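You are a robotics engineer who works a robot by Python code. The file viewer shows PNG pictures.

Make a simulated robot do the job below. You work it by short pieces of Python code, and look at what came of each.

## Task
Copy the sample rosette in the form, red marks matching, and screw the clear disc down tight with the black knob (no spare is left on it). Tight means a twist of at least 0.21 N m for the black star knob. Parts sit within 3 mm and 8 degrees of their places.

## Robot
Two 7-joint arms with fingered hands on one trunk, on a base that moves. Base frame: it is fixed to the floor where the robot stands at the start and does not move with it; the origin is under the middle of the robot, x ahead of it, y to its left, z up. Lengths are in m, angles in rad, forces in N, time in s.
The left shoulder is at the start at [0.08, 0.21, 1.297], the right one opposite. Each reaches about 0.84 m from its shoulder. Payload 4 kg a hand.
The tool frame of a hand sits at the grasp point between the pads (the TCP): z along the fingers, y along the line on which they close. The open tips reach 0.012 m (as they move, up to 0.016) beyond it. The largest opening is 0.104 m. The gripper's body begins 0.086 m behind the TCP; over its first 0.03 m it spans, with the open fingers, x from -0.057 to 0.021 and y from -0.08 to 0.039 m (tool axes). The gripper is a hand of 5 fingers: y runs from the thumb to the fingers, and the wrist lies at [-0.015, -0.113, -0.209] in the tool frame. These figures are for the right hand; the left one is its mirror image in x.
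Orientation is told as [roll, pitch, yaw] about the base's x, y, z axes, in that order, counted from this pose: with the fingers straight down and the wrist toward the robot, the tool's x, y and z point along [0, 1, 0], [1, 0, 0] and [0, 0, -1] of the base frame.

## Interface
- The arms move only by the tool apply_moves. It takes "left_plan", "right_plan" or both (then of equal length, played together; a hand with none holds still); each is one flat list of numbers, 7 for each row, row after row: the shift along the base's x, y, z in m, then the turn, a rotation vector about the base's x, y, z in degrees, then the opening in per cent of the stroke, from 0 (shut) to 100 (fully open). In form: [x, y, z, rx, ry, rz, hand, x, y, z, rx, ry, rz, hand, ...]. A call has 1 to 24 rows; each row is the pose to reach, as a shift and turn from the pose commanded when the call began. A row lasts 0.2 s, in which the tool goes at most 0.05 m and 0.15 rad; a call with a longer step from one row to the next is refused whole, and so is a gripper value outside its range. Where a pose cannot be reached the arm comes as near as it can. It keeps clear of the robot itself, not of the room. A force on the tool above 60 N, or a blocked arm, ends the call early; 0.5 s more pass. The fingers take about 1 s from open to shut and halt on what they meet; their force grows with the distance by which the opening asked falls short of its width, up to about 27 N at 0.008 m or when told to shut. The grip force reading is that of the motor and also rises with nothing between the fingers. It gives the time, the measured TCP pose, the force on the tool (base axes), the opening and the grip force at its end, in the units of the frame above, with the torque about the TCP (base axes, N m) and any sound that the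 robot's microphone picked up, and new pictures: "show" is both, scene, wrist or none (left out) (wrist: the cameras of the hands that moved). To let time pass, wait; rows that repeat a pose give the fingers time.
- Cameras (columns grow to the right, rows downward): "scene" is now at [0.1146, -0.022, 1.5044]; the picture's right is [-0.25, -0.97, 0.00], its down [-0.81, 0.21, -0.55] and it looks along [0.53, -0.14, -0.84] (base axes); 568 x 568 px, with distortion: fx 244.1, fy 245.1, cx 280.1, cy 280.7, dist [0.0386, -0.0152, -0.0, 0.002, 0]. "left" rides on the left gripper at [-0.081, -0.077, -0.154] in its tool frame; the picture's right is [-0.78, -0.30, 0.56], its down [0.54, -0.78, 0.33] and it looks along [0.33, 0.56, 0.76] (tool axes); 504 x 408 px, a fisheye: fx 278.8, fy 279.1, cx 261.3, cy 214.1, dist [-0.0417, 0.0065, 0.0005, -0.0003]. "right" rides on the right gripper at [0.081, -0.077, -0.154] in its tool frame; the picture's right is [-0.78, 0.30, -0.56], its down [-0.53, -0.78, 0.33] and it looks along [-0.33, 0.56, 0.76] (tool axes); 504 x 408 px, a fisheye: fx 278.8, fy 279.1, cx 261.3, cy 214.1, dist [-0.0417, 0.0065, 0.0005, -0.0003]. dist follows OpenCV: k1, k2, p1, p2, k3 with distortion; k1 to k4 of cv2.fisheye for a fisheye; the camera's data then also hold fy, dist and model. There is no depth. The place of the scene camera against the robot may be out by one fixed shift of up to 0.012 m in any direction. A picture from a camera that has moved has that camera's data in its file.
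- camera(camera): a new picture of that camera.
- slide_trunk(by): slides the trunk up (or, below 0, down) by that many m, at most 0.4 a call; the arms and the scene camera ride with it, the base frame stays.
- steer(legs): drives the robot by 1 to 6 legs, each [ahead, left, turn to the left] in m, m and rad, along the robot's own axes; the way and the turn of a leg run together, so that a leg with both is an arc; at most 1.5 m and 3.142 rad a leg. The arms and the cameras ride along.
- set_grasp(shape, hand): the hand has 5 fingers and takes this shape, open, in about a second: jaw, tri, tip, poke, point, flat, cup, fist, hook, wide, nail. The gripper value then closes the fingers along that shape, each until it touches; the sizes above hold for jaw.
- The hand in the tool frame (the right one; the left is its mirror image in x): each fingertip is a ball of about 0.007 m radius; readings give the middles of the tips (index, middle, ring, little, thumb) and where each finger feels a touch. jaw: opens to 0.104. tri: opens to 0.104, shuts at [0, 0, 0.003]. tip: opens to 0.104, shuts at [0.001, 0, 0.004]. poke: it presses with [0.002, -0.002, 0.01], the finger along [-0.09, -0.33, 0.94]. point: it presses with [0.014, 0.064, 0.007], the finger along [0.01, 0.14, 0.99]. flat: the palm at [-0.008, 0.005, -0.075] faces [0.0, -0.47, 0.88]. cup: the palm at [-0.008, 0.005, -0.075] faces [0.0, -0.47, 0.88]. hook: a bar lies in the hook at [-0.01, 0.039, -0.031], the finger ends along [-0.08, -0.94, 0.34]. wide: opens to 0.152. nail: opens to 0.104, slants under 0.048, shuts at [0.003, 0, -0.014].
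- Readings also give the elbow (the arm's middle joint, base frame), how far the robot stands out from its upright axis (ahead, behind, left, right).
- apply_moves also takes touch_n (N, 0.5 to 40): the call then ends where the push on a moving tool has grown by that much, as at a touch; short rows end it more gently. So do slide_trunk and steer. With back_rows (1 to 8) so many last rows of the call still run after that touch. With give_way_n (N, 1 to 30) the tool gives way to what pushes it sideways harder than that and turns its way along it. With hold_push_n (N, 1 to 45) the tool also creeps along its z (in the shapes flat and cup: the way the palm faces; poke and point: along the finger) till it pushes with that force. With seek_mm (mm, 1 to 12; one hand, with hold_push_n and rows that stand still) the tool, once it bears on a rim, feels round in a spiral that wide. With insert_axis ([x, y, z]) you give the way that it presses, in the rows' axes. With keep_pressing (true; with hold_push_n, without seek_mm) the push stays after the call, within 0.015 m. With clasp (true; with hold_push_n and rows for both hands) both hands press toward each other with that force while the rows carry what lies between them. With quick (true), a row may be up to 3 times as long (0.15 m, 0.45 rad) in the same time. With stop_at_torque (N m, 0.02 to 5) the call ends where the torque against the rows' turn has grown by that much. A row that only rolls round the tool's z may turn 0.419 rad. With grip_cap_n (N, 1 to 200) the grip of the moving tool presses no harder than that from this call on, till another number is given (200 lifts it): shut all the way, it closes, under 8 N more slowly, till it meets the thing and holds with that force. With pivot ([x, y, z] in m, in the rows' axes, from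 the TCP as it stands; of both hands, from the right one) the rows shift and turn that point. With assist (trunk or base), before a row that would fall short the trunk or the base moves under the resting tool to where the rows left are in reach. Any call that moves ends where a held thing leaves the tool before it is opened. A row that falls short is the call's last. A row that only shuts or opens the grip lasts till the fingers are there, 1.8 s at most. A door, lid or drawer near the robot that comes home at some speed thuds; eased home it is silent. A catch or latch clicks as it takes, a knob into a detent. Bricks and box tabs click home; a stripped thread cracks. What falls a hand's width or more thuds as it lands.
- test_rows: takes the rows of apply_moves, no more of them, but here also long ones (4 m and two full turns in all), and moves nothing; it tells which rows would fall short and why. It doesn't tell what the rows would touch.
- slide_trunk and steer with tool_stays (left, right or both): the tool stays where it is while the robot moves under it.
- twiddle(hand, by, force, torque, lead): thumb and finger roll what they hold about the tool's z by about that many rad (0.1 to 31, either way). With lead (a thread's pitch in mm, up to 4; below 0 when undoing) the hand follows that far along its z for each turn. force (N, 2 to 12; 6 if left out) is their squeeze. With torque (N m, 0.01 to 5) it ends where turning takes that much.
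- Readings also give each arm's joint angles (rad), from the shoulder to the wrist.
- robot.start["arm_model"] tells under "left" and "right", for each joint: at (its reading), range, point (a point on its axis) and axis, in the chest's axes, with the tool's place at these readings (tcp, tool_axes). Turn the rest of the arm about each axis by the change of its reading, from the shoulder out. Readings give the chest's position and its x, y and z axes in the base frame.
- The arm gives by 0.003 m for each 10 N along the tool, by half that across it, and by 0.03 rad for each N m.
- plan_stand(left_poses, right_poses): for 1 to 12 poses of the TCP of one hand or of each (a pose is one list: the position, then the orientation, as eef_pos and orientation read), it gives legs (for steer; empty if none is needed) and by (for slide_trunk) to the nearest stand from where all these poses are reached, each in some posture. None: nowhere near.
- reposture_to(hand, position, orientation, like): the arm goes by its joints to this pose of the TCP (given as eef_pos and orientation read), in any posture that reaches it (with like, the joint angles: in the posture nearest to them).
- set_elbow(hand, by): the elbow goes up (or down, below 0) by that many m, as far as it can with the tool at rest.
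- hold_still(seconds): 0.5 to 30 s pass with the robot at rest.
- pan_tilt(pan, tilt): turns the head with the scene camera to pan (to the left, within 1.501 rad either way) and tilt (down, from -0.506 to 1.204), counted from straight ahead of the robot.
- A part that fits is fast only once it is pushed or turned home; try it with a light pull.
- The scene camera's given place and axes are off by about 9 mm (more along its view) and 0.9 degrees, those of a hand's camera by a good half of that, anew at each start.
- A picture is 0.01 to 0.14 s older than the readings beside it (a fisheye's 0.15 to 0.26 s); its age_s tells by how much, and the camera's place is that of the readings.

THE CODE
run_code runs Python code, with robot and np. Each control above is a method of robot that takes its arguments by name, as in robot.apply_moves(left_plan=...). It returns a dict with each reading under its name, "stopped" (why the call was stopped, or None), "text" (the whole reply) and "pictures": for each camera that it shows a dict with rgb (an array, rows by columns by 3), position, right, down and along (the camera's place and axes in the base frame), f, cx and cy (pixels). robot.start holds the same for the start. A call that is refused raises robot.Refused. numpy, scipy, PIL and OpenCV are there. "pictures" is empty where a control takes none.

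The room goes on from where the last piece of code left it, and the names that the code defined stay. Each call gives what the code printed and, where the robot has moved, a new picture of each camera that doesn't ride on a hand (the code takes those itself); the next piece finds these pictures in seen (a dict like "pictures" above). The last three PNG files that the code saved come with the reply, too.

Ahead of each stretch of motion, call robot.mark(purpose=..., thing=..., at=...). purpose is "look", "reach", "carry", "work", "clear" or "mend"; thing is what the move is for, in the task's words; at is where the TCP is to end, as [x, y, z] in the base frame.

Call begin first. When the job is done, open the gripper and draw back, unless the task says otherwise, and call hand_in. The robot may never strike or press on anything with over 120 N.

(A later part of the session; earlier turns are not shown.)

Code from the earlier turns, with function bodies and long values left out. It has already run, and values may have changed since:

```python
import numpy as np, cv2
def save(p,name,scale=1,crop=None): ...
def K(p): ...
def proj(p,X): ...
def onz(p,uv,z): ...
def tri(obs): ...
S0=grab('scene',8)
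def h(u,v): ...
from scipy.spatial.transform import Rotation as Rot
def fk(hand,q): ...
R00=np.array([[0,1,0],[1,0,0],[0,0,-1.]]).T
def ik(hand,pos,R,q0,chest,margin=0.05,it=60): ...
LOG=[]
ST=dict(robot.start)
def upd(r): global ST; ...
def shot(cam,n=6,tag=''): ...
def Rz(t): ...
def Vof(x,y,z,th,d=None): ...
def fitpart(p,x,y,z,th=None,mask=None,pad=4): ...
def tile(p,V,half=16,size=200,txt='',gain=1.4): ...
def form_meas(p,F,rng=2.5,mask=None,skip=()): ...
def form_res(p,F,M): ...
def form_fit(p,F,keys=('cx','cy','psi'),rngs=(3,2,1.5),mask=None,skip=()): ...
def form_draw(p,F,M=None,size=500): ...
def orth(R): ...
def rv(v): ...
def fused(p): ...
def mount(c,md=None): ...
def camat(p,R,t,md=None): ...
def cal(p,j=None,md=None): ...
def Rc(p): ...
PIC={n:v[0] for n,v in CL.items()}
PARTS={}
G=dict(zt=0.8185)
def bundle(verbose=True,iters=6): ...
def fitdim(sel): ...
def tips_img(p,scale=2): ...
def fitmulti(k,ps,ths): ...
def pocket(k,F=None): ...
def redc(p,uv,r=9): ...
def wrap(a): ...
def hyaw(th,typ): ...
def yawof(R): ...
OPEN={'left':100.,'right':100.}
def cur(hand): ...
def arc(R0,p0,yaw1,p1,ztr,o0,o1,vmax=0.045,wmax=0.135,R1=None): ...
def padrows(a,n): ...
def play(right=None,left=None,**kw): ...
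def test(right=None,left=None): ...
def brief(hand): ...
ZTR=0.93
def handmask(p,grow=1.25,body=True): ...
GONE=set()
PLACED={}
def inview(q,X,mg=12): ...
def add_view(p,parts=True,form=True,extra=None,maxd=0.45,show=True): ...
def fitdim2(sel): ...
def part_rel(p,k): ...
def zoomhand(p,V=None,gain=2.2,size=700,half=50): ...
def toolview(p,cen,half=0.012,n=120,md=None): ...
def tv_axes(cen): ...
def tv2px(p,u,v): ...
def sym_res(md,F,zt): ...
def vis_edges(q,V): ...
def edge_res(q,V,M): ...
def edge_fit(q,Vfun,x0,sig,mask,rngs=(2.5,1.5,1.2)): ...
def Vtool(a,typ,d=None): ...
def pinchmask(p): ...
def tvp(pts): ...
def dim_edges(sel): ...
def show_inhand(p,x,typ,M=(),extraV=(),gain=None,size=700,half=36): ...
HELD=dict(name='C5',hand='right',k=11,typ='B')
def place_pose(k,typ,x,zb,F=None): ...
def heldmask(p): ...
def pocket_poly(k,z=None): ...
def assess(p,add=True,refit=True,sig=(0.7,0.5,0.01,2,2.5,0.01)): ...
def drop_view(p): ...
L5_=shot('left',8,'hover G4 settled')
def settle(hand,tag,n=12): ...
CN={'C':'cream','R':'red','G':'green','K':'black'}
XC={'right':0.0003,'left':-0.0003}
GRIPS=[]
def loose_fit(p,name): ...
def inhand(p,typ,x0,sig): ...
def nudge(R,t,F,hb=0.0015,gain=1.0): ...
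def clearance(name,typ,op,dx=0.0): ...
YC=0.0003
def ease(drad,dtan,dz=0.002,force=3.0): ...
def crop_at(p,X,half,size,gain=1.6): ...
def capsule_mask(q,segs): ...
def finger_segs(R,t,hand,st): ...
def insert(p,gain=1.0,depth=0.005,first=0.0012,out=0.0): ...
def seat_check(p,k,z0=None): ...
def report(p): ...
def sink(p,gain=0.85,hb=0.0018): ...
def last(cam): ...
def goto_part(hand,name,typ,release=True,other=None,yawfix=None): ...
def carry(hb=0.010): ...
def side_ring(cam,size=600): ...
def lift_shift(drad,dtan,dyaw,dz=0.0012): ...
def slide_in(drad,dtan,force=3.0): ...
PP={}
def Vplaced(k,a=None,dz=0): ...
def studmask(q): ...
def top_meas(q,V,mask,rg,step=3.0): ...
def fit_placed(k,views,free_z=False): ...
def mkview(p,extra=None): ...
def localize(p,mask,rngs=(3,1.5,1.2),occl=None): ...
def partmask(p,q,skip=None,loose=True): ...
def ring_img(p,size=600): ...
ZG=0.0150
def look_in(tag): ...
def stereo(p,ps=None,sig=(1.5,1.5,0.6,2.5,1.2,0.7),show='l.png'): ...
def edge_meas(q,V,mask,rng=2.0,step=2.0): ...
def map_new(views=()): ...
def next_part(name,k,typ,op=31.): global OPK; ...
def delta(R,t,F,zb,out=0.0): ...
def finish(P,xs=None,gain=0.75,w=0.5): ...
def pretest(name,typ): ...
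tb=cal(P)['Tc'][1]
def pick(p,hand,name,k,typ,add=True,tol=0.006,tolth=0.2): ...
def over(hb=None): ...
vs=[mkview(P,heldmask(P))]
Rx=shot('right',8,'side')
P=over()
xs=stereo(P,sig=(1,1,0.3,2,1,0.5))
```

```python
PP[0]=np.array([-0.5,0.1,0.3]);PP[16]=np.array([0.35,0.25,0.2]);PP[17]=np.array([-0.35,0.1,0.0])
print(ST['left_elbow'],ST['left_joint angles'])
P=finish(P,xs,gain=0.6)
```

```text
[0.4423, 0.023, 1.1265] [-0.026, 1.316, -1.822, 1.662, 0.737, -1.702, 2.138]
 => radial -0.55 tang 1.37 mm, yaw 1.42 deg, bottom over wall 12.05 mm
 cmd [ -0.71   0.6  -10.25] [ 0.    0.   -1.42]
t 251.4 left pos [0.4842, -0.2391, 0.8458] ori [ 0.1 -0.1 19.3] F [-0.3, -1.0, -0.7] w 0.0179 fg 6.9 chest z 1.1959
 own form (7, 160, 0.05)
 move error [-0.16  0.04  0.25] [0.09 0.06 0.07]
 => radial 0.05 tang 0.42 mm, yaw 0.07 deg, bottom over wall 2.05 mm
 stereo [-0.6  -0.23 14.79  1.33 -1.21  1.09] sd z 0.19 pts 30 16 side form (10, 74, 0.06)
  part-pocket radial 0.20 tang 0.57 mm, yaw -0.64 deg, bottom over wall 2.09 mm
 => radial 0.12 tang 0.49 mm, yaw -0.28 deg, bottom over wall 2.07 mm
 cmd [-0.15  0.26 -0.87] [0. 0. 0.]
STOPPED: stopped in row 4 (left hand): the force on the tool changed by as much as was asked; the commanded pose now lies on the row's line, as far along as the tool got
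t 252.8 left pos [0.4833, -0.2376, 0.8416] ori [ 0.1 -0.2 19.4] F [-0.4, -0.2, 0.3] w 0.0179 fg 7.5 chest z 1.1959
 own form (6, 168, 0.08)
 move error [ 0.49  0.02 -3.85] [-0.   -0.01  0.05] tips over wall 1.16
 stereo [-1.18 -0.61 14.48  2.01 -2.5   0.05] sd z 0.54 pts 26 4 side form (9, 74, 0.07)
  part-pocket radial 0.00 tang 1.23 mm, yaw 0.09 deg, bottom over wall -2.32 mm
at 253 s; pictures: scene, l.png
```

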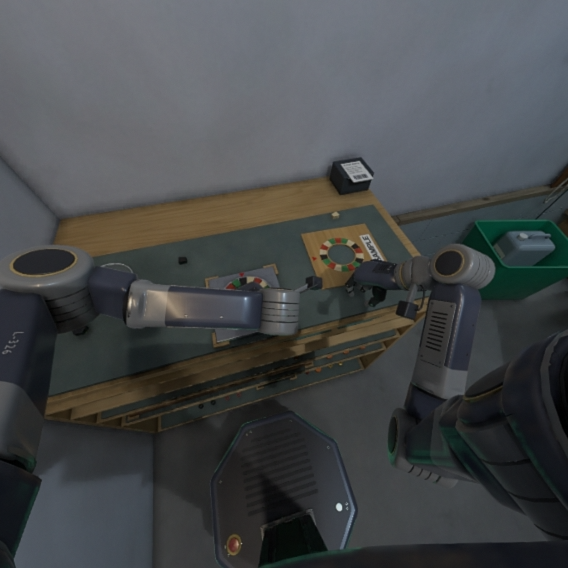

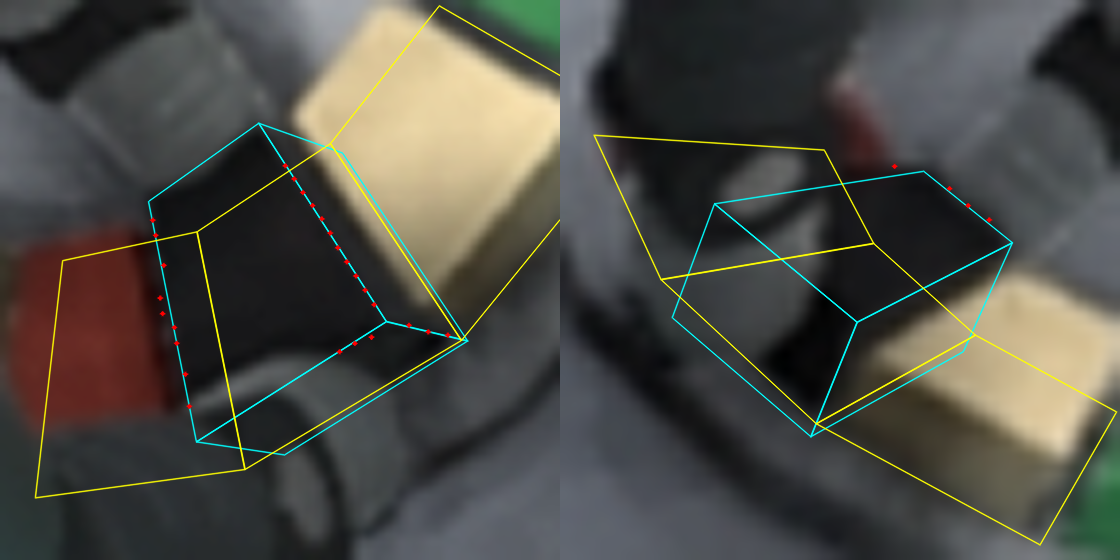

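```python
Sx=shot('scene',4,'now');print(onz(Sx,[(153,450),(153,500),(153,560)],0.0),onz(S0,[(205,420),(208,480),(212,540)],0.0))
print('bench corners',onz(Sx,[(1,414),(62,219)],0.8125))
chest=np.array(ST['chest position'])+[-0.003,0,0.002]
def sim(hand,q0,R0,t0,rows):
    q=np.array(q0);out=[]
    for r in rows:
        q,e=ik(hand,t0+r[:3],rv(np.radians(r[3:6]))@R0,q,chest,it=20);out.append((fk(hand,q)[2]+chest,q,e))
    return out
R0_,t0_=cal(last('left'))['Tc'];a=arc(R0_,t0_,np.radians(64),[0.449,0.27,0.85],ZTR,28,31)
o=sim('left',ST['left_joint angles'],R0_,t0_,a)
for P_,q,e in o[::2]+o[-1:]: print(P_[3].round(3),P_[5].round(3),q.round(2),round(e,4))
print(test(left=a))
for p in LOG:
    if p['cam']=='left' and p['tag'].startswith('hover'): print(p['tag'],p['st']['left_eef_pos'],round(np.degrees(p['st']['left_orientation'][2])),p['st']['left_elbow'],p['st']['left_joint angles'])
```

```text
[[ 0.3136  0.3602  0.    ]
 [ 0.1324  0.3557  0.    ]
 [-0.0507  0.3534  0.    ]] [[ 0.3153  0.3396  0.    ]
 [ 0.0648  0.3466  0.    ]
 [-0.1398  0.3492  0.    ]]
bench corners [[0.3855 0.3347 0.8125]
 [0.9891 0.3342 0.8125]]
[0.44  0.025 1.128] [ 0.372 -0.262  1.069] [-0.01  1.32 -1.82  1.66  0.73 -1.69  2.11] 0.0
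[0.438 0.073 1.151] [ 0.371 -0.218  1.118] [ 0.15  1.4  -1.75  1.85  0.81 -1.8   2.12] 0.0
[0.413 0.147 1.16 ] [ 0.37  -0.149  1.13 ] [ 0.41  1.43 -1.77  2.03  0.82 -1.83  2.15] 0.0
[0.361 0.219 1.172] [ 0.371 -0.079  1.133] [ 0.71  1.46 -1.82  2.16  0.8  -1.79  2.13] 0.0
[0.287 0.276 1.188] [ 0.373 -0.007  1.133] [ 1.03  1.52 -1.86  2.2   0.78 -1.67  2.04] 0.0
[0.209 0.304 1.204] [0.378 0.066 1.13 ] [ 1.3   1.57 -1.89  2.17  0.76 -1.51  1.92] 0.0
[0.153 0.31  1.209] [0.383 0.139 1.117] [ 1.49  1.58 -1.93  2.04  0.75 -1.35  1.81] 0.0
[0.143 0.31  1.184] [0.386 0.174 1.07 ] [ 1.53  1.5  -2.04  1.9   0.64 -1.24  1.81] 0.0
[0.145 0.309 1.178] [0.386 0.175 1.059] [ 1.52  1.47 -2.06  1.88  0.62 -1.23  1.83] 0.0
every row is in reach
left fingertips at the last pose, as now bent (base frame): [[0.456, 0.285, 0.845], [0.441, 0.272, 0.908], [0.424, 0.277, 0.914], [0.414, 0.283, 0.919], [0.442, 0.255, 0.846]]
hover G4 [0.4801, 0.0359, 0.8599] -43 [0.1855, 0.0148, 0.8989] [0.246, 0.183, 0.201, 1.934, 0.581, -1.803, -0.967]
hover G4 settled [0.4802, 0.0362, 0.8598] -43 [0.1866, 0.0129, 0.8986] [0.246, 0.183, 0.201, 1.934, 0.581, -1.803, -0.967]
hover G4 [0.4799, 0.0373, 0.8602] -43 [0.1885, 0.0152, 0.8971] [0.246, 0.185, 0.201, 1.934, 0.581, -1.805, -0.965]
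hover pocket 4 [0.5448, -0.1626, 0.85] -99 [0.3046, 0.0012, 0.9398] [-0.068, 0.607, -0.122, 1.316, 0.745, -1.822, -1.328]
hover R2 [0.717, -0.1528, 0.8486] -49 [0.3642, -0.0111, 0.9837] [-0.117, 0.859, -0.037, 0.894, 0.45, -1.26, -0.747]
hover pocket 2 [0.5781, -0.1804, 0.8487] -139 [0.3931, -0.0221, 1.0186] [-0.15, 0.995, -0.264, 0.672, 0.81, -1.948, -1.97]
hover R1 [0.7631, -0.0716, 0.848] -30 [0.3768, 0.0142, 0.997] [0.012, 0.915, -0.087, 0.801, 0.374, -1.14, -0.524]
hover pocket 5 [0.5259, -0.163, 0.8556] -79 [0.2653, 0.0156, 0.918] [-0.007, 0.454, -0.199, 1.578, 0.688, -1.698, -0.977]
hover G2 [0.7426, -0.2263, 0.8478] 31 [0.3841, -0.1073, 1.0449] [-0.482, 1.112, -0.183, 0.449, -0.426, -1.274, 1.19]
hover pocket 6 [0.5079, -0.1699, 0.8572] -58 [0.2177, 0.0083, 0.9035] [-0.086, 0.29, -0.18, 1.796, 0.468, -1.566, -0.613]
hover K2 [0.6731, 0.0281, 0.848] -72 [0.3654, 0.073, 0.9916] [0.283, 0.904, -0.072, 0.819, 0.7, -1.639, -1.414]
hover pocket 7 [0.4927, -0.1821, 0.8571] -39 [0.1875, 0.0094, 0.8991] [-0.182, 0.182, -0.236, 1.923, 0.188, -1.461, -0.204]
hover G3 [0.5908, 0.1244, 0.848] -86 [0.3251, 0.1405, 0.9807] [0.618, 0.859, -0.318, 0.925, 0.895, -1.888, -1.693]
hover pocket 14 [0.5465, -0.2733, 0.8542] -79 [0.3282, 0.0331, 0.9557] [0.047, 0.696, -0.73, 1.363, 0.855, -1.363, -0.644]
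hover R3 [0.4973, 0.0788, 0.8494] -129 [0.2931, 0.2465, 1.0691] [0.956, 1.145, -1.47, 1.199, 1.723, -1.785, -1.981]
hover pocket 16 [0.5822, -0.2538, 0.8546] -38 [0.3933, 0.1101, 1.0482] [0.309, 1.063, -1.497, 1.489, 0.719, -1.037, 0.581]
hover G1 [0.7753, -0.1289, 0.8477] 46 [0.4318, -0.0407, 1.1039] [-0.237, 1.279, -1.18, 0.288, 0.466, -1.276, 1.473]
hover pocket 1 [0.5892, -0.1965, 0.854] 21 [0.4014, 0.0634, 1.0415] [0.143, 1.033, -1.443, 1.456, 0.374, -1.653, 1.593]
hover K3 [0.6331, 0.0461, 0.85] 75 [0.3637, 0.142, 1.0325] [0.478, 1.002, -1.281, 1.262, 0.332, -1.861, 1.871]
hover pocket 10 [0.4845, -0.2389, 0.856] 21 [0.4423, 0.023, 1.1265] [-0.026, 1.316, -1.822, 1.662, 0.737, -1.702, 2.138]
at 253 s; pictures: scene
```

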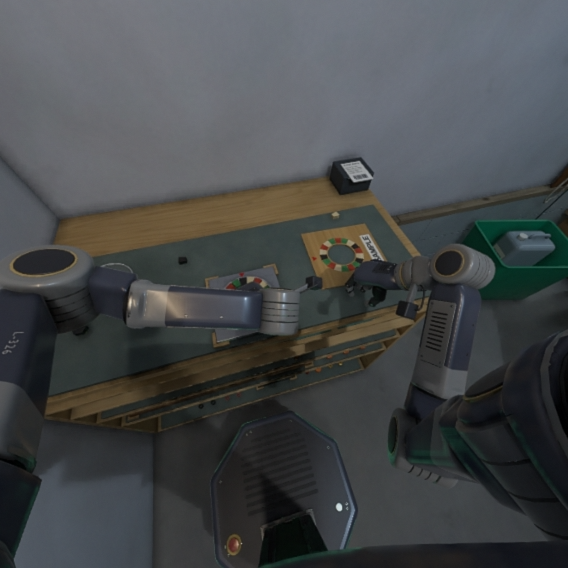

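```python
R0_,t0_=cal(last('left'))['Tc']
robot.mark(purpose='clear',thing='black part in its pocket',at=t0_.round(4).tolist())
play(left=[[0,0,0,0,0,0,28]]);PLACED[10]='K3'
full=arc(R0_,t0_,np.radians(64),[0.449,0.27,0.86],ZTR,28,31);n=int(np.argmax(full[:,1]+t0_[1]>-0.10))+1;first=full[:n].copy();first[-1,:6]=(first[-1,:6]+first[-2,:6])/2
robot.mark(purpose='reach',thing='cream part near the wall',at=[0.449,0.27,0.86])
play(left=first);brief('left');print(ST['left_elbow'])
r=upd(robot.steer(legs=[[0,-0.06,0]],tool_stays='left'));print(r['text'])
R0_,t0_=cur('left');chest=np.array(ST['chest position'])+[-0.003,0,0.002]
a=arc(R0_,t0_,np.radians(64),[0.449,0.27,0.86],ZTR,OPEN['left'],31);o=sim('left',ST['left_joint angles'],R0_,t0_,a);print(np.array([x[0][3] for x in o]).max(0),test(left=a))
```

```text
t 256.0 left pos [0.4736, -0.1131, 0.9203] ori [ 0.1 -0.1 30.1] F [0.2, -0.5, -0.1] w 0.0314 fg 0.0 chest z 1.1955
[0.4238, 0.1368, 1.1842]
t: 258.0
left_eef_pos: [0.4752, -0.1114, 0.9176]
left_orientation: [0.003, -0.002, 0.525]
left_contact_force: [0.5, -0.1, -0.7]
left_ft_torque: [0.03, 0.0, 0.0]
left_grip_width: 0.0314
left_finger_force: 0.0
left_shape: tip
left_fingertips: [[0.0005, 0.0219, 0.0029], [0.0084, -0.0039, -0.0467], [0.0252, -0.0078, -0.0555], [0.0373, -0.008, -0.0621], [0.0001, -0.0233, 0.0032]]
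left_joint angles: [0.604, 1.559, -1.873, 2.149, 0.838, -1.672, 2.135]
left_elbow: [0.3889, 0.1383, 1.197]
right_eef_pos: [0.4507, -0.5502, 0.865]
right_orientation: [-0.007, -0.001, 0.611]
right_contact_force: [-0.2, -0.1, 0.3]
right_ft_torque: [-0.01, 0.04, 0.0]
right_grip_width: 0.0296
right_finger_force: 0.1
right_shape: tip
right_fingertips: [[0.0005, 0.0221, 0.0036], [-0.0086, -0.0041, -0.0481], [-0.025, -0.0068, -0.0555], [-0.0373, -0.0085, -0.0625], [0.0007, -0.0218, 0.0027]]
right_joint angles: [1.302, 0.182, -0.731, 2.002, 0.723, -1.766, -0.89]
right_elbow: [0.1487, -0.5106, 0.8975]
trunk travel left (down, up): [-0.571, 0.269]
robot x, y, heading: [0.0713, -0.2571, -0.0]
stands out: [0.452, 0.27, 0.465, 0.421]
chest position: [0.0737, -0.2594, 1.1961]
chest axes: [[1.0, 0.0004, -0.002], [-0.0004, 1.0, -0.0003], [0.002, 0.0003, 1.0]]
head pan, tilt: [-0.257, 0.99]
[0.3745 0.2513 1.2518] every row is in reach
left fingertips at the last pose, as now bent (base frame): [[0.459, 0.289, 0.858], [0.441, 0.269, 0.909], [0.424, 0.274, 0.917], [0.413, 0.278, 0.924], [0.44, 0.248, 0.859]]
at 258 s; pictures: scene
```

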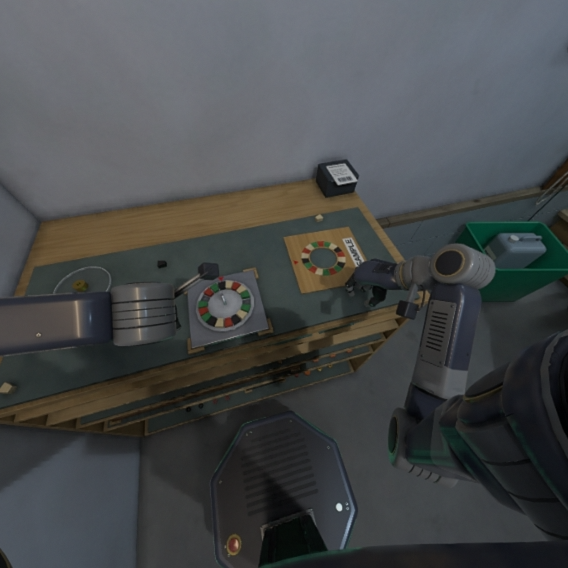

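```python
robot.mark(purpose='reach',thing='cream part near the wall',at=[0.449,0.27,0.855])
a=arc(R0_,t0_,np.radians(64),[0.449,0.268,0.855],ZTR,OPEN['left'],31,vmax=0.04)
play(left=a);P=settle('left','hover C6',10);brief('left');print(ST['left_elbow'],ST['stands out'])
RI=map_new();save(RI,'s.png',1.6);save(P,'l.png',2)
q=cal(P);x,y,t,c,alt=fitpart(q,*PARTS['C6']['xy'],G['zt'],None,mask=handmask(P));print(x,y,np.degrees(t),c,alt);save(zoomhand(P,[Vof(x,y,G['zt'],t)]),'r.png')
```

```text
t 262.0 left pos [0.4497, 0.2669, 0.857] ori [ 0.1  0.2 64.1] F [0.0, 0.0, 0.2] w 0.0327 fg 0.0 chest z 1.1951
[0.1306, 0.25, 1.2083] [0.433, 0.27, 0.578, 0.42]
 seated 10 K3 dr dt dyaw dz [ 0.71 -0.78 -0.04  1.03] [11]
0.4496564176985507 0.2595689836540748 65.54328212848641 1.9361681966667574 1.7948743688473618
at 262 s; pictures: scene, s.png, l.png, r.png
```

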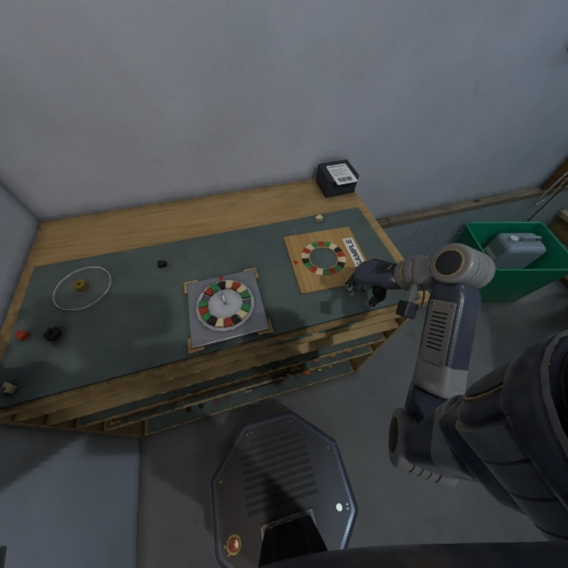

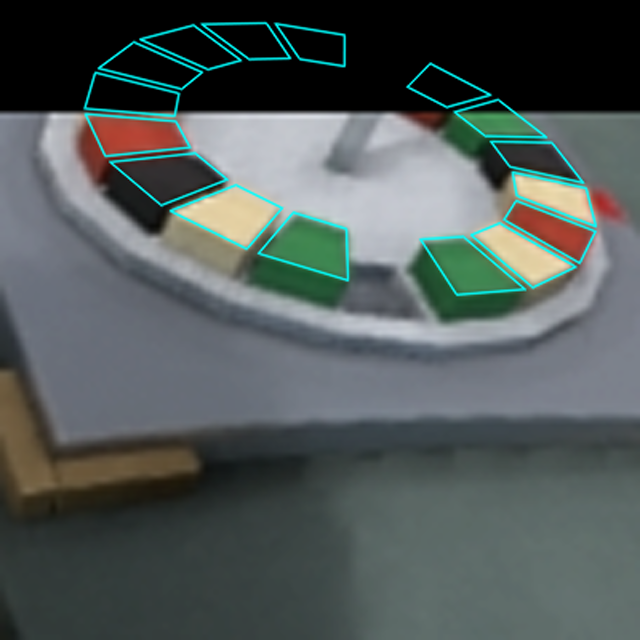

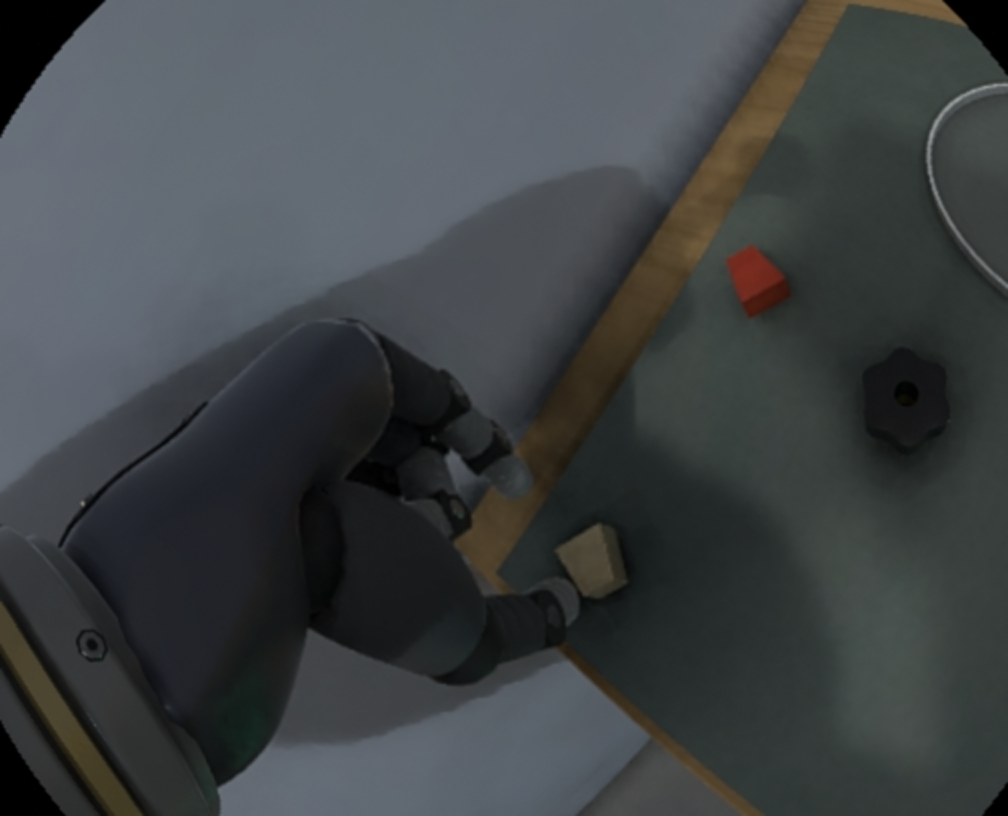

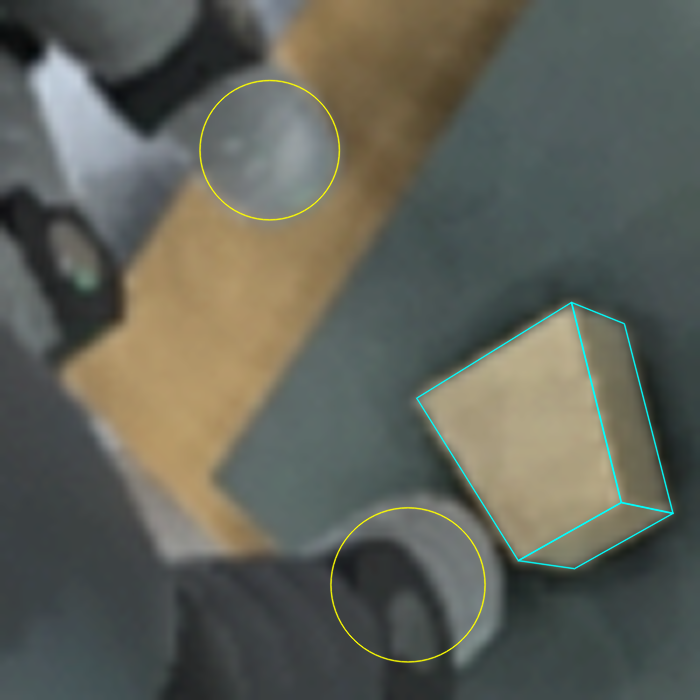

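```python
PARTS['C6']=dict(xy=np.array([x,y]),th=t);PC6=P
g=pick(P,'left','C6',3,'A')
R0_,t0_=cal(g)['Tc'];a=arc(R0_,t0_,hyaw(pocket(3)[1],'A'),np.r_[pocket(3)[0],0.85],ZTR,0,0);tx=test(left=a);print(len(a),tx.split('\n')[0]);assert tx.startswith('every row')
P=over();xs=stereo(P,sig=(1,1,0.05,2,1,0.5));print(ST['left_elbow'])
```

```text
R5 shift [0.3 1.1] dth -1.3 c 2.1 dist 0.23
  C6 shift [ 0. -0.] dth 0.0 c 1.9 dist 0.21
 loose C6 [0.4496 0.2592] th 65.4 edge corr [-0.   -0.02 -0.15] vs map 0.0 mm
t 264.6 left pos [0.4491, 0.2584, 0.8269] ori [-0.3 -0.3 65. ] F [-0.6, 0.5, -0.6] w 0.0212 fg 7.2 chest z 1.1951
 touch [[-0.001, 0.0118, 0.0033], None, None, None, [-0.0002, -0.0091, 0.0035]]
  R5 shift [-1.3  0. ] dth -0.8 c 2.8 dist 0.21
 grip height: reading 14.91, used 15.10
 in hand [ 0.21  1.21 15.1  -0.22  0.    1.  ] 49 landing err [-0.3 -0.5  0.1]
14 every row is in reach
t 269.1 left pos [0.5637, -0.1695, 0.8557] ori [ 0.3  0.3 61.4] F [0.2, -0.3, -0.2] w 0.0212 fg 6.8 chest z 1.1951
 own form (5, 274, 0.27) local [-1.   0.2 -0.4 -0.1  0.1  1.3]
 in hand [ 0.21  1.21 15.1  -0.09  0.    1.5 ] -> [ 0.22  1.36 15.1  -1.06 -1.16  1.3 ] 46
 => radial 1.12 tang 0.51 mm, yaw -0.84 deg, bottom over wall 10.98 mm
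landing [ 0.22  0.23 -1.01]
 stereo [ 0.22  1.38 15.09 -1.24 -1.34  1.08] sd z 0.07 pts 45 0 side form (9, 62, 0.04)
  part-pocket radial 1.17 tang 0.48 mm, yaw -1.02 deg, bottom over wall 10.98 mm
[0.4388, 0.0212, 1.1574]
at 269 s; pictures: scene, s.png, l.png
```

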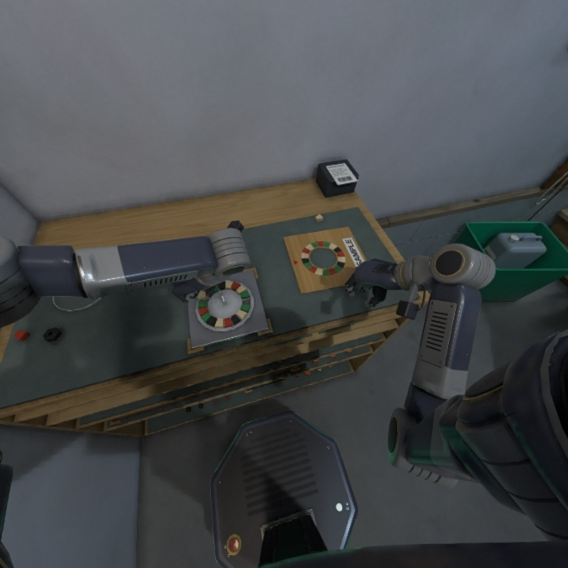

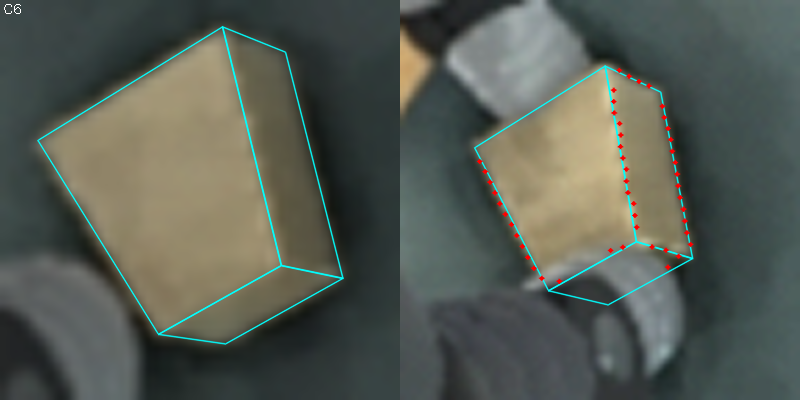

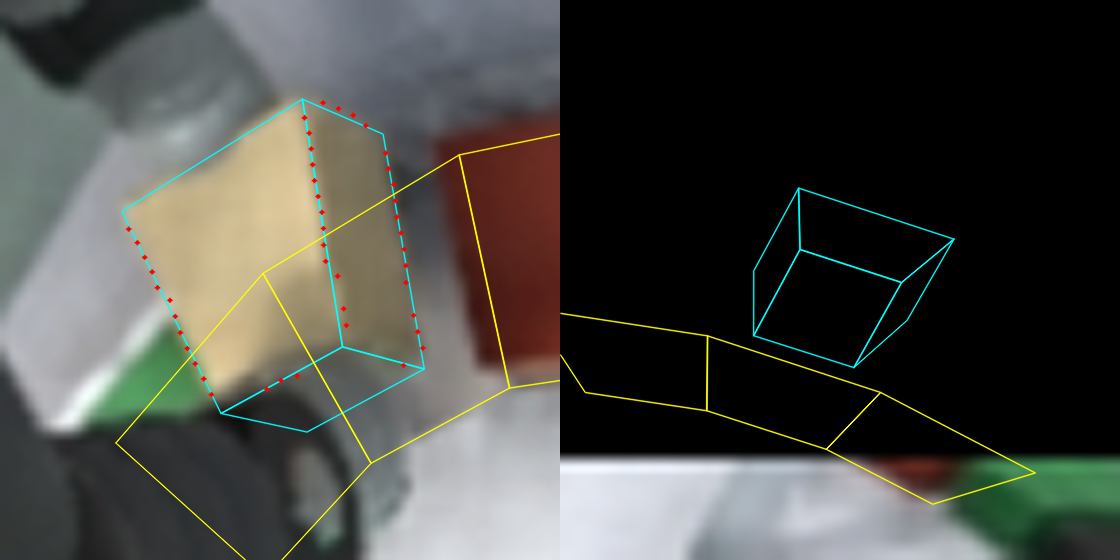

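```python
vs=[mkview(P,heldmask(P))]
for k in PP:
    a,n=fit_placed(k,vs)
    if n[0]>35: print(k,PP[k].round(2),a[:3].round(2),n)
P=finish(P,xs,gain=0.55)
```

```text
0 [-0.5  0.1  0.3] [-0.09  0.35  1.06] [54]
8 [0.04 0.11 0.76] [-0.14 -0.09  1.67] [37]
15 [-0.48  0.47  0.98] [-0.36  0.34  0.44] [57]
17 [-0.35  0.1   0.  ] [-0.22  0.02  0.01] [52]
2 [-0.5   0.09 -0.24] [ 0.13 -0.07 -0.4 ] [45]
14 [0.3  0.16 0.1 ] [0.4  0.1  0.16] [51]
16 [0.35 0.25 0.2 ] [-0.04  0.22 -0.37] [58]
1 [-0.3   0.29  0.19] [-0.82  0.49  0.5 ] [51]
 => radial 1.14 tang 0.49 mm, yaw -0.93 deg, bottom over wall 10.98 mm
 cmd [-0.   -0.59 -9.18] [0.   0.   0.93]
t 270.4 left pos [0.5634, -0.1696, 0.8464] ori [ 0.3  0.3 62.3] F [-0.2, 0.7, -0.1] w 0.0212 fg 7.2 chest z 1.1951
 own form (5, 275, 0.18)
 move error [-0.01  0.23  0.34] [ 0.07 -0.03  0.05]
 => radial 0.84 tang 0.35 mm, yaw 0.05 deg, bottom over wall 2.14 mm
 stereo [ 0.16  1.3  15.03 -1.16 -0.89  1.11] sd z 0.20 pts 35 0 side form (9, 62, 0.05)
  part-pocket radial 0.79 tang 0.36 mm, yaw 0.04 deg, bottom over wall 2.20 mm
 => radial 0.82 tang 0.36 mm, yaw 0.04 deg, bottom over wall 2.17 mm
 cmd [ 0.01 -0.43 -0.97] [0. 0. 0.]
STOPPED: stopped in row 4 (left hand): the force on the tool changed by as much as was asked; the commanded pose now lies on the row's line, as far along as the tool got
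t 271.8 left pos [0.5617, -0.1716, 0.8428] ori [ 0.4  0.4 62.5] F [0.0, -0.6, -0.3] w 0.0212 fg 6.8 chest z 1.1951
 own form (5, 276, 0.2)
 move error [-0.26  0.28 -2.96] [-0.04  0.03  0.  ] tips over wall 2.30
 stereo [-0.18  1.23 14.74 -0.48  1.04  0.59] sd z 0.62 pts 33 0 side form (9, 62, 0.06)
  part-pocket radial 0.55 tang 0.50 mm, yaw 0.74 deg, bottom over wall -1.44 mm
at 272 s; pictures: scene, l.png
```

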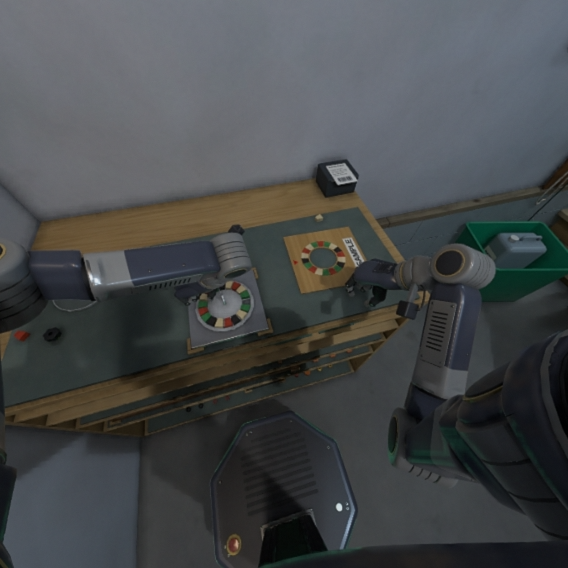

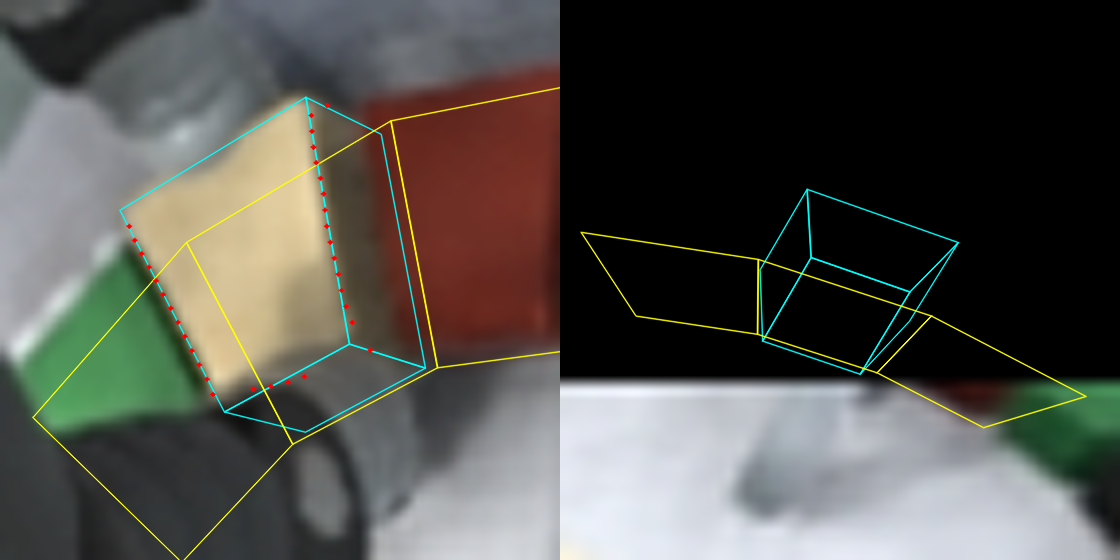

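```python
def release_check():
    hd=HELD['hand'];t0=cal(last(hd))['Tc'][1];robot.mark(purpose='clear',thing=CN[HELD['name'][0]]+' part in its pocket',at=t0.round(4).tolist())
    play(**{hd:[[0,0,0,0,0,0,28]]});p=settle(hd,'released');hm=heldmask(p);print(localize(p,handmask(p)|hm|partmask(p,cal(p)),occl=hm));k=HELD['k'];PLACED[k]=HELD['name']
    a,n=fit_placed(k,[mkview(p)]);print('offset at seated height',a[:3].round(2),n);PP[k]=a[:3]
    q=cal(p);im,off,s=crop_at(p,Vplaced(k).mean(0),40,720,1.8)
    for kk in (k-1,k,k+1): cv2.polylines(im,[np.round(((proj(q,Vplaced(kk%18,np.zeros(3))[4:])-off+.5)*s-.5)*16).astype(np.int32)],True,(0,255,255),1,cv2.LINE_AA,4)
    save(im,'l.png');return p
P=release_check()
```

```text
(5, 281, 0.2)
offset at seated height [-0.04  0.32  1.09] [44]
at 274 s; pictures: scene, l.png
```

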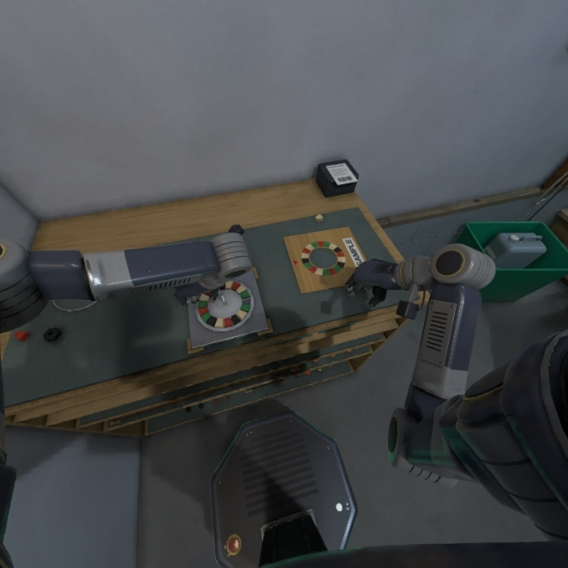

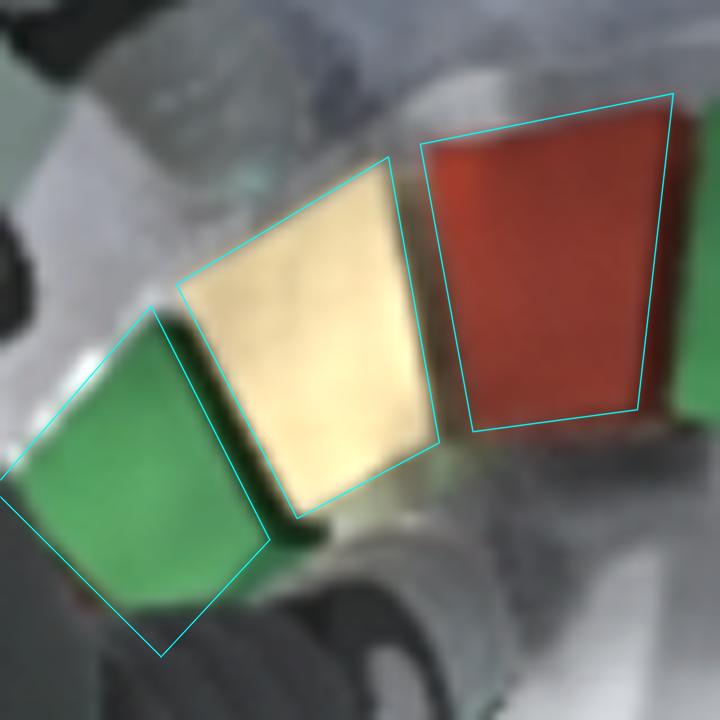

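```python
print('knob',onz(cal(PC6),[h(906,393)],0.835),tri([(cal(PC6),h(906,393)),(cal(L5_),h(335,767)),(cal(PIC['L1']),h(460,797)),(cal(PIC['R0']),h(79,107))]))
pretest('R5','B');OPK=30.
P=goto_part('left','R5','B',release=False);print(ST['left_elbow'],ST['stands out']);PR5=P;save(P,'r.png',2)
g=pick(P,'left','R5',13,'B');GR5=g
R0_,t0_=cal(g)['Tc'];a=arc(R0_,t0_,hyaw(pocket(13)[1],'B'),np.r_[pocket(13)[0],0.85],ZTR,0,0);tx=test(left=a);print(len(a),tx.split('\n')[0]);assert tx.startswith('every row')
```

```text
knob [[0.5556 0.1921 0.835 ]] (array([0.5573, 0.1933, 0.8299]), [array([-0.8,  0.1]), array([ 0.3, -0.3]), array([-1.3,  0.5]), array([0.9, 0.9])])
14 every row is in reach
t 278.1 left pos [0.5774, 0.2695, 0.8497] ori [ 0.  -0.2 59. ] F [0.3, 0.0, -0.1] w 0.0331 fg 0.0 chest z 1.1956
[0.2358, 0.2375, 1.1876] [0.546, 0.27, 0.581, 0.42]
  R5 shift [-0.2  0.1] dth -1.9 c 3.1 dist 0.21
 loose R5 [0.5766 0.2697] th -123.4 edge corr [ 0.08 -0.28 -0.2 ] vs map 0.3 mm
t 280.9 left pos [0.5753, 0.2691, 0.8276] ori [-0.1  0.5 56.4] F [0.0, 0.0, -0.5] w 0.0201 fg 6.3 chest z 1.1956
 touch [[-0.0006, 0.0121, 0.0037], None, None, None, [0.0002, -0.0104, 0.0038]]
 grip height: reading 14.92, used 14.95
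 in hand [-0.21  1.06 14.95  0.04  0.    1.  ] 45 landing err [-1.3 -0.8 -0.1]
17 every row is in reach
at 281 s; pictures: scene, r.png, s.png
```

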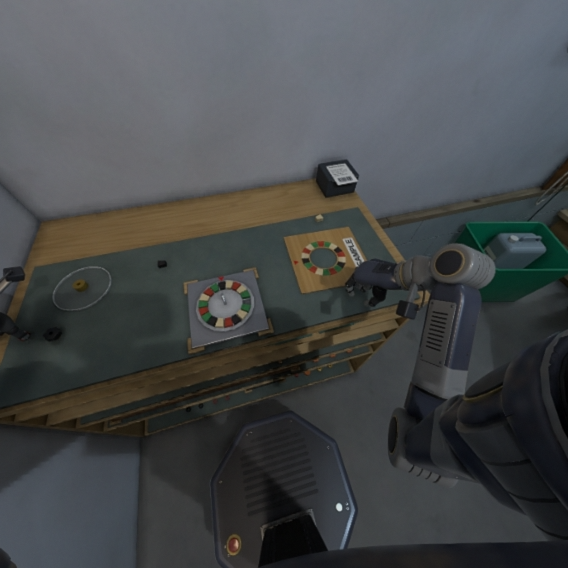

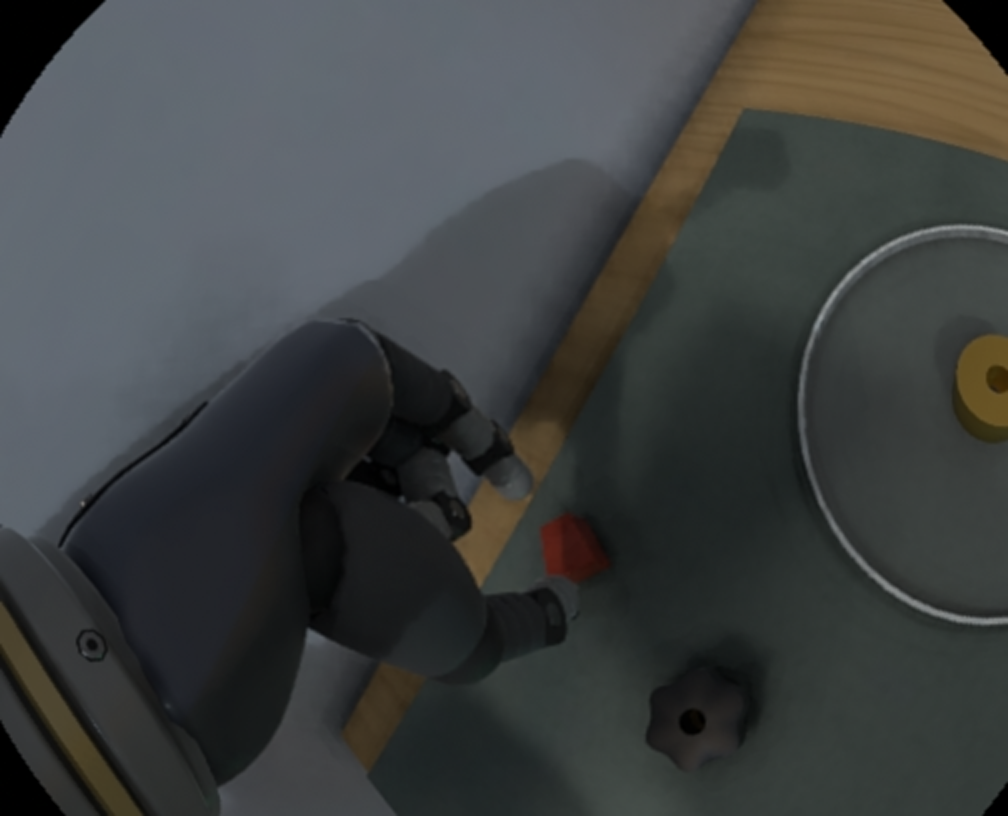

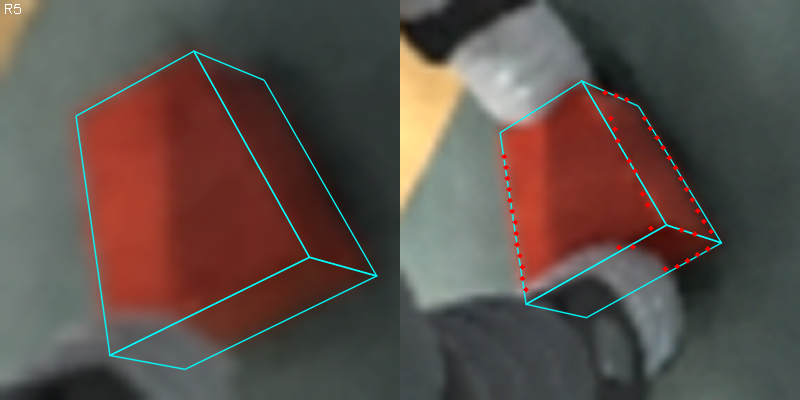

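```python
ZTR=0.945;P=over();ZTR=0.93;xs=stereo(P,sig=(1,1,0.35,2,1,0.5));print(ST['left_elbow'])
```

```text
t 285.9 left pos [0.5286, -0.2725, 0.8553] ori [-0.1 -0.3 81.2] F [0.3, -0.2, -0.4] w 0.0205 fg 6.9 chest z 1.1965
 own form (5, 222, 0.09) local [ 0.5  0.5 -0.  -0.6  0.1 -1. ]
 in hand [-0.21  1.06 14.95  0.02  0.    1.5 ] -> [ 0.34  0.98 14.95  1.74 -2.28  1.86] 48
 => radial -2.76 tang 0.45 mm, yaw 1.61 deg, bottom over wall 11.29 mm
landing [ 0.9   1.72 -0.72]
 stereo [ 0.81  1.42 15.98  1.73 -2.72  2.29] sd z 0.31 pts 48 7 side form (4, 41, 0.12)
  part-pocket radial -3.13 tang 0.06 mm, yaw 1.57 deg, bottom over wall 10.26 mm
[0.4452, -0.1146, 1.1913]
at 286 s; pictures: scene, l.png
```

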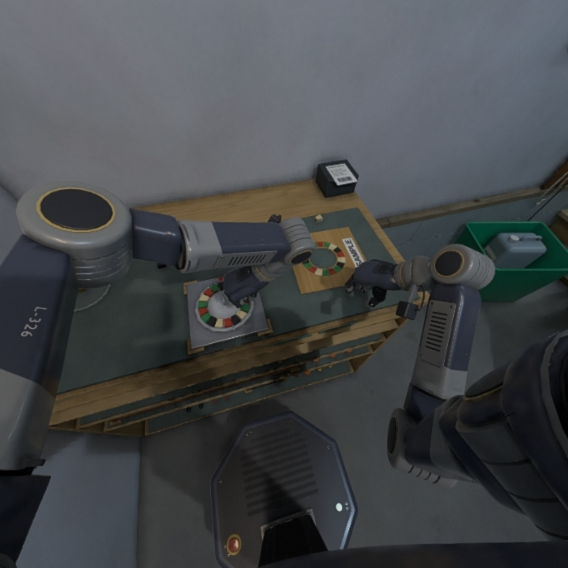

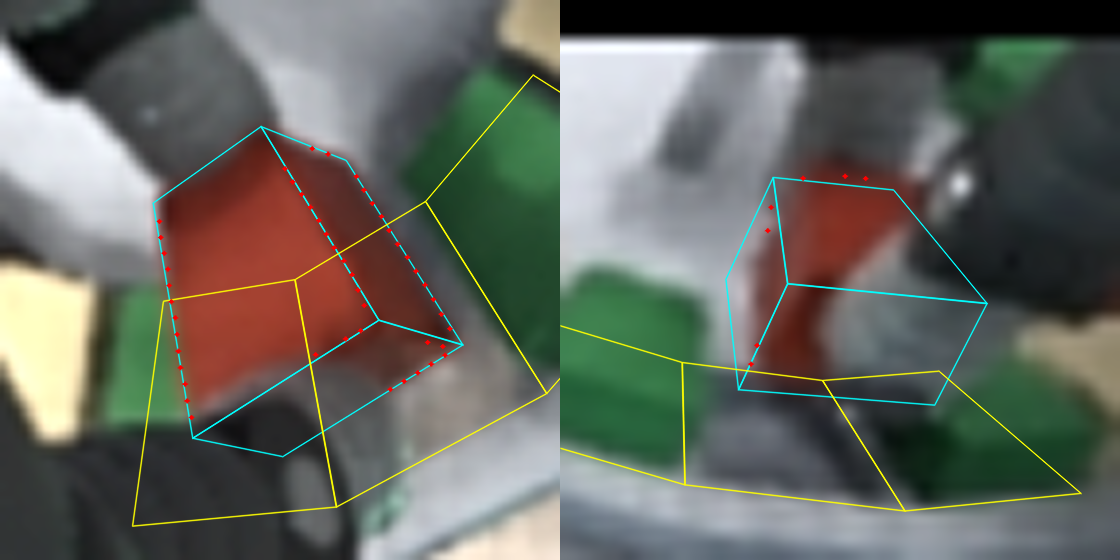

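```python
P=sink(P,0.88,hb=0.002);assert not ST['stopped']
x,Mi,sd=inhand(P,'B',HELD['x'],(0.3,0.3,0.01,0.8,0.4,0.2));print(x);HELD['x']=(HELD['x']+x)/2;report(P);xs=stereo(P,sig=(0.3,0.3,0.1,0.8,0.4,0.3))
```

```text
cmd [-0.8  -2.51 -9.29] [ 0.    0.   -1.61]
t 287.4 left pos [0.5267, -0.2748, 0.8458] ori [ 0.1 -0.2 79.9] F [-0.8, 0.4, 0.6] w 0.0205 fg 6.6 chest z 1.1965
 own form (5, 210, 0.19)
 move error [ 0.02 -0.12  0.03] [0.09 0.17 0.31]
 => radial -0.05 tang 0.04 mm, yaw 0.31 deg, bottom over wall 2.03 mm
[ 0.2671  1.1492 14.9468  1.1114 -2.487   1.8951]
 => radial -0.13 tang 0.10 mm, yaw -0.00 deg, bottom over wall 2.03 mm
 stereo [ 0.25  1.07 14.96  1.2  -2.65  2.04] sd z 0.13 pts 32 7 side form (2, 31, 0.02)
  part-pocket radial -0.11 tang 0.21 mm, yaw -0.24 deg, bottom over wall 2.02 mm
at 287 s; pictures: scene, l.png
```

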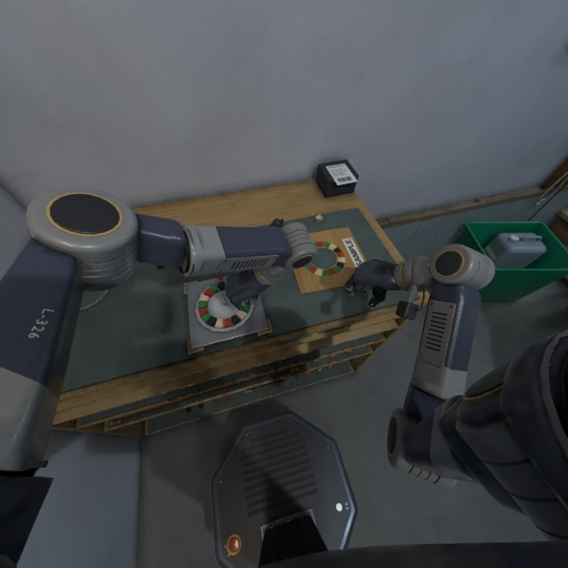

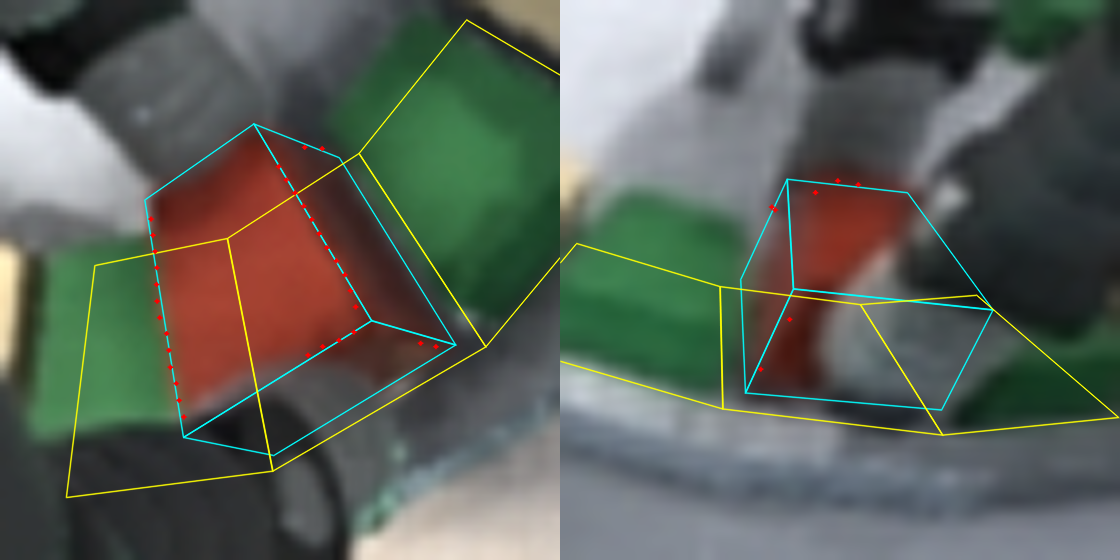

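```python
P=insert(P,0.0,first=0.0012,depth=0.0065)
e,hb=report(P)
if hb<-1.5: P=release_check()
```

```text
cmd [-0.   -0.   -0.83] [0. 0. 0.]
STOPPED: stopped in row 4 (left hand): the force on the tool changed by as much as was asked; the commanded pose now lies on the row's line, as far along as the tool got
t 288.9 left pos [0.5274, -0.2752, 0.8413] ori [ 0.1 -0.2 79.9] F [-1.2, -0.9, 0.3] w 0.0204 fg 6.8 chest z 1.1964
 own form (5, 211, 0.17)
 move error [ 0.46  0.29 -4.49] [-0.04 -0.02  0.03] tips over wall 0.63
 stereo [ 0.37  1.23 14.51  0.95 -0.24  1.67] sd z 0.51 pts 31 3 side form (2, 29, 0.03)
  part-pocket radial -0.68 tang 0.08 mm, yaw -0.42 deg, bottom over wall -2.87 mm
 => radial -0.48 tang 0.52 mm, yaw 0.02 deg, bottom over wall -3.29 mm
(5, 214, 0.15)
offset at seated height [-0.2  -0.16 -0.18] [42]
at 291 s; pictures: scene, l.png
```

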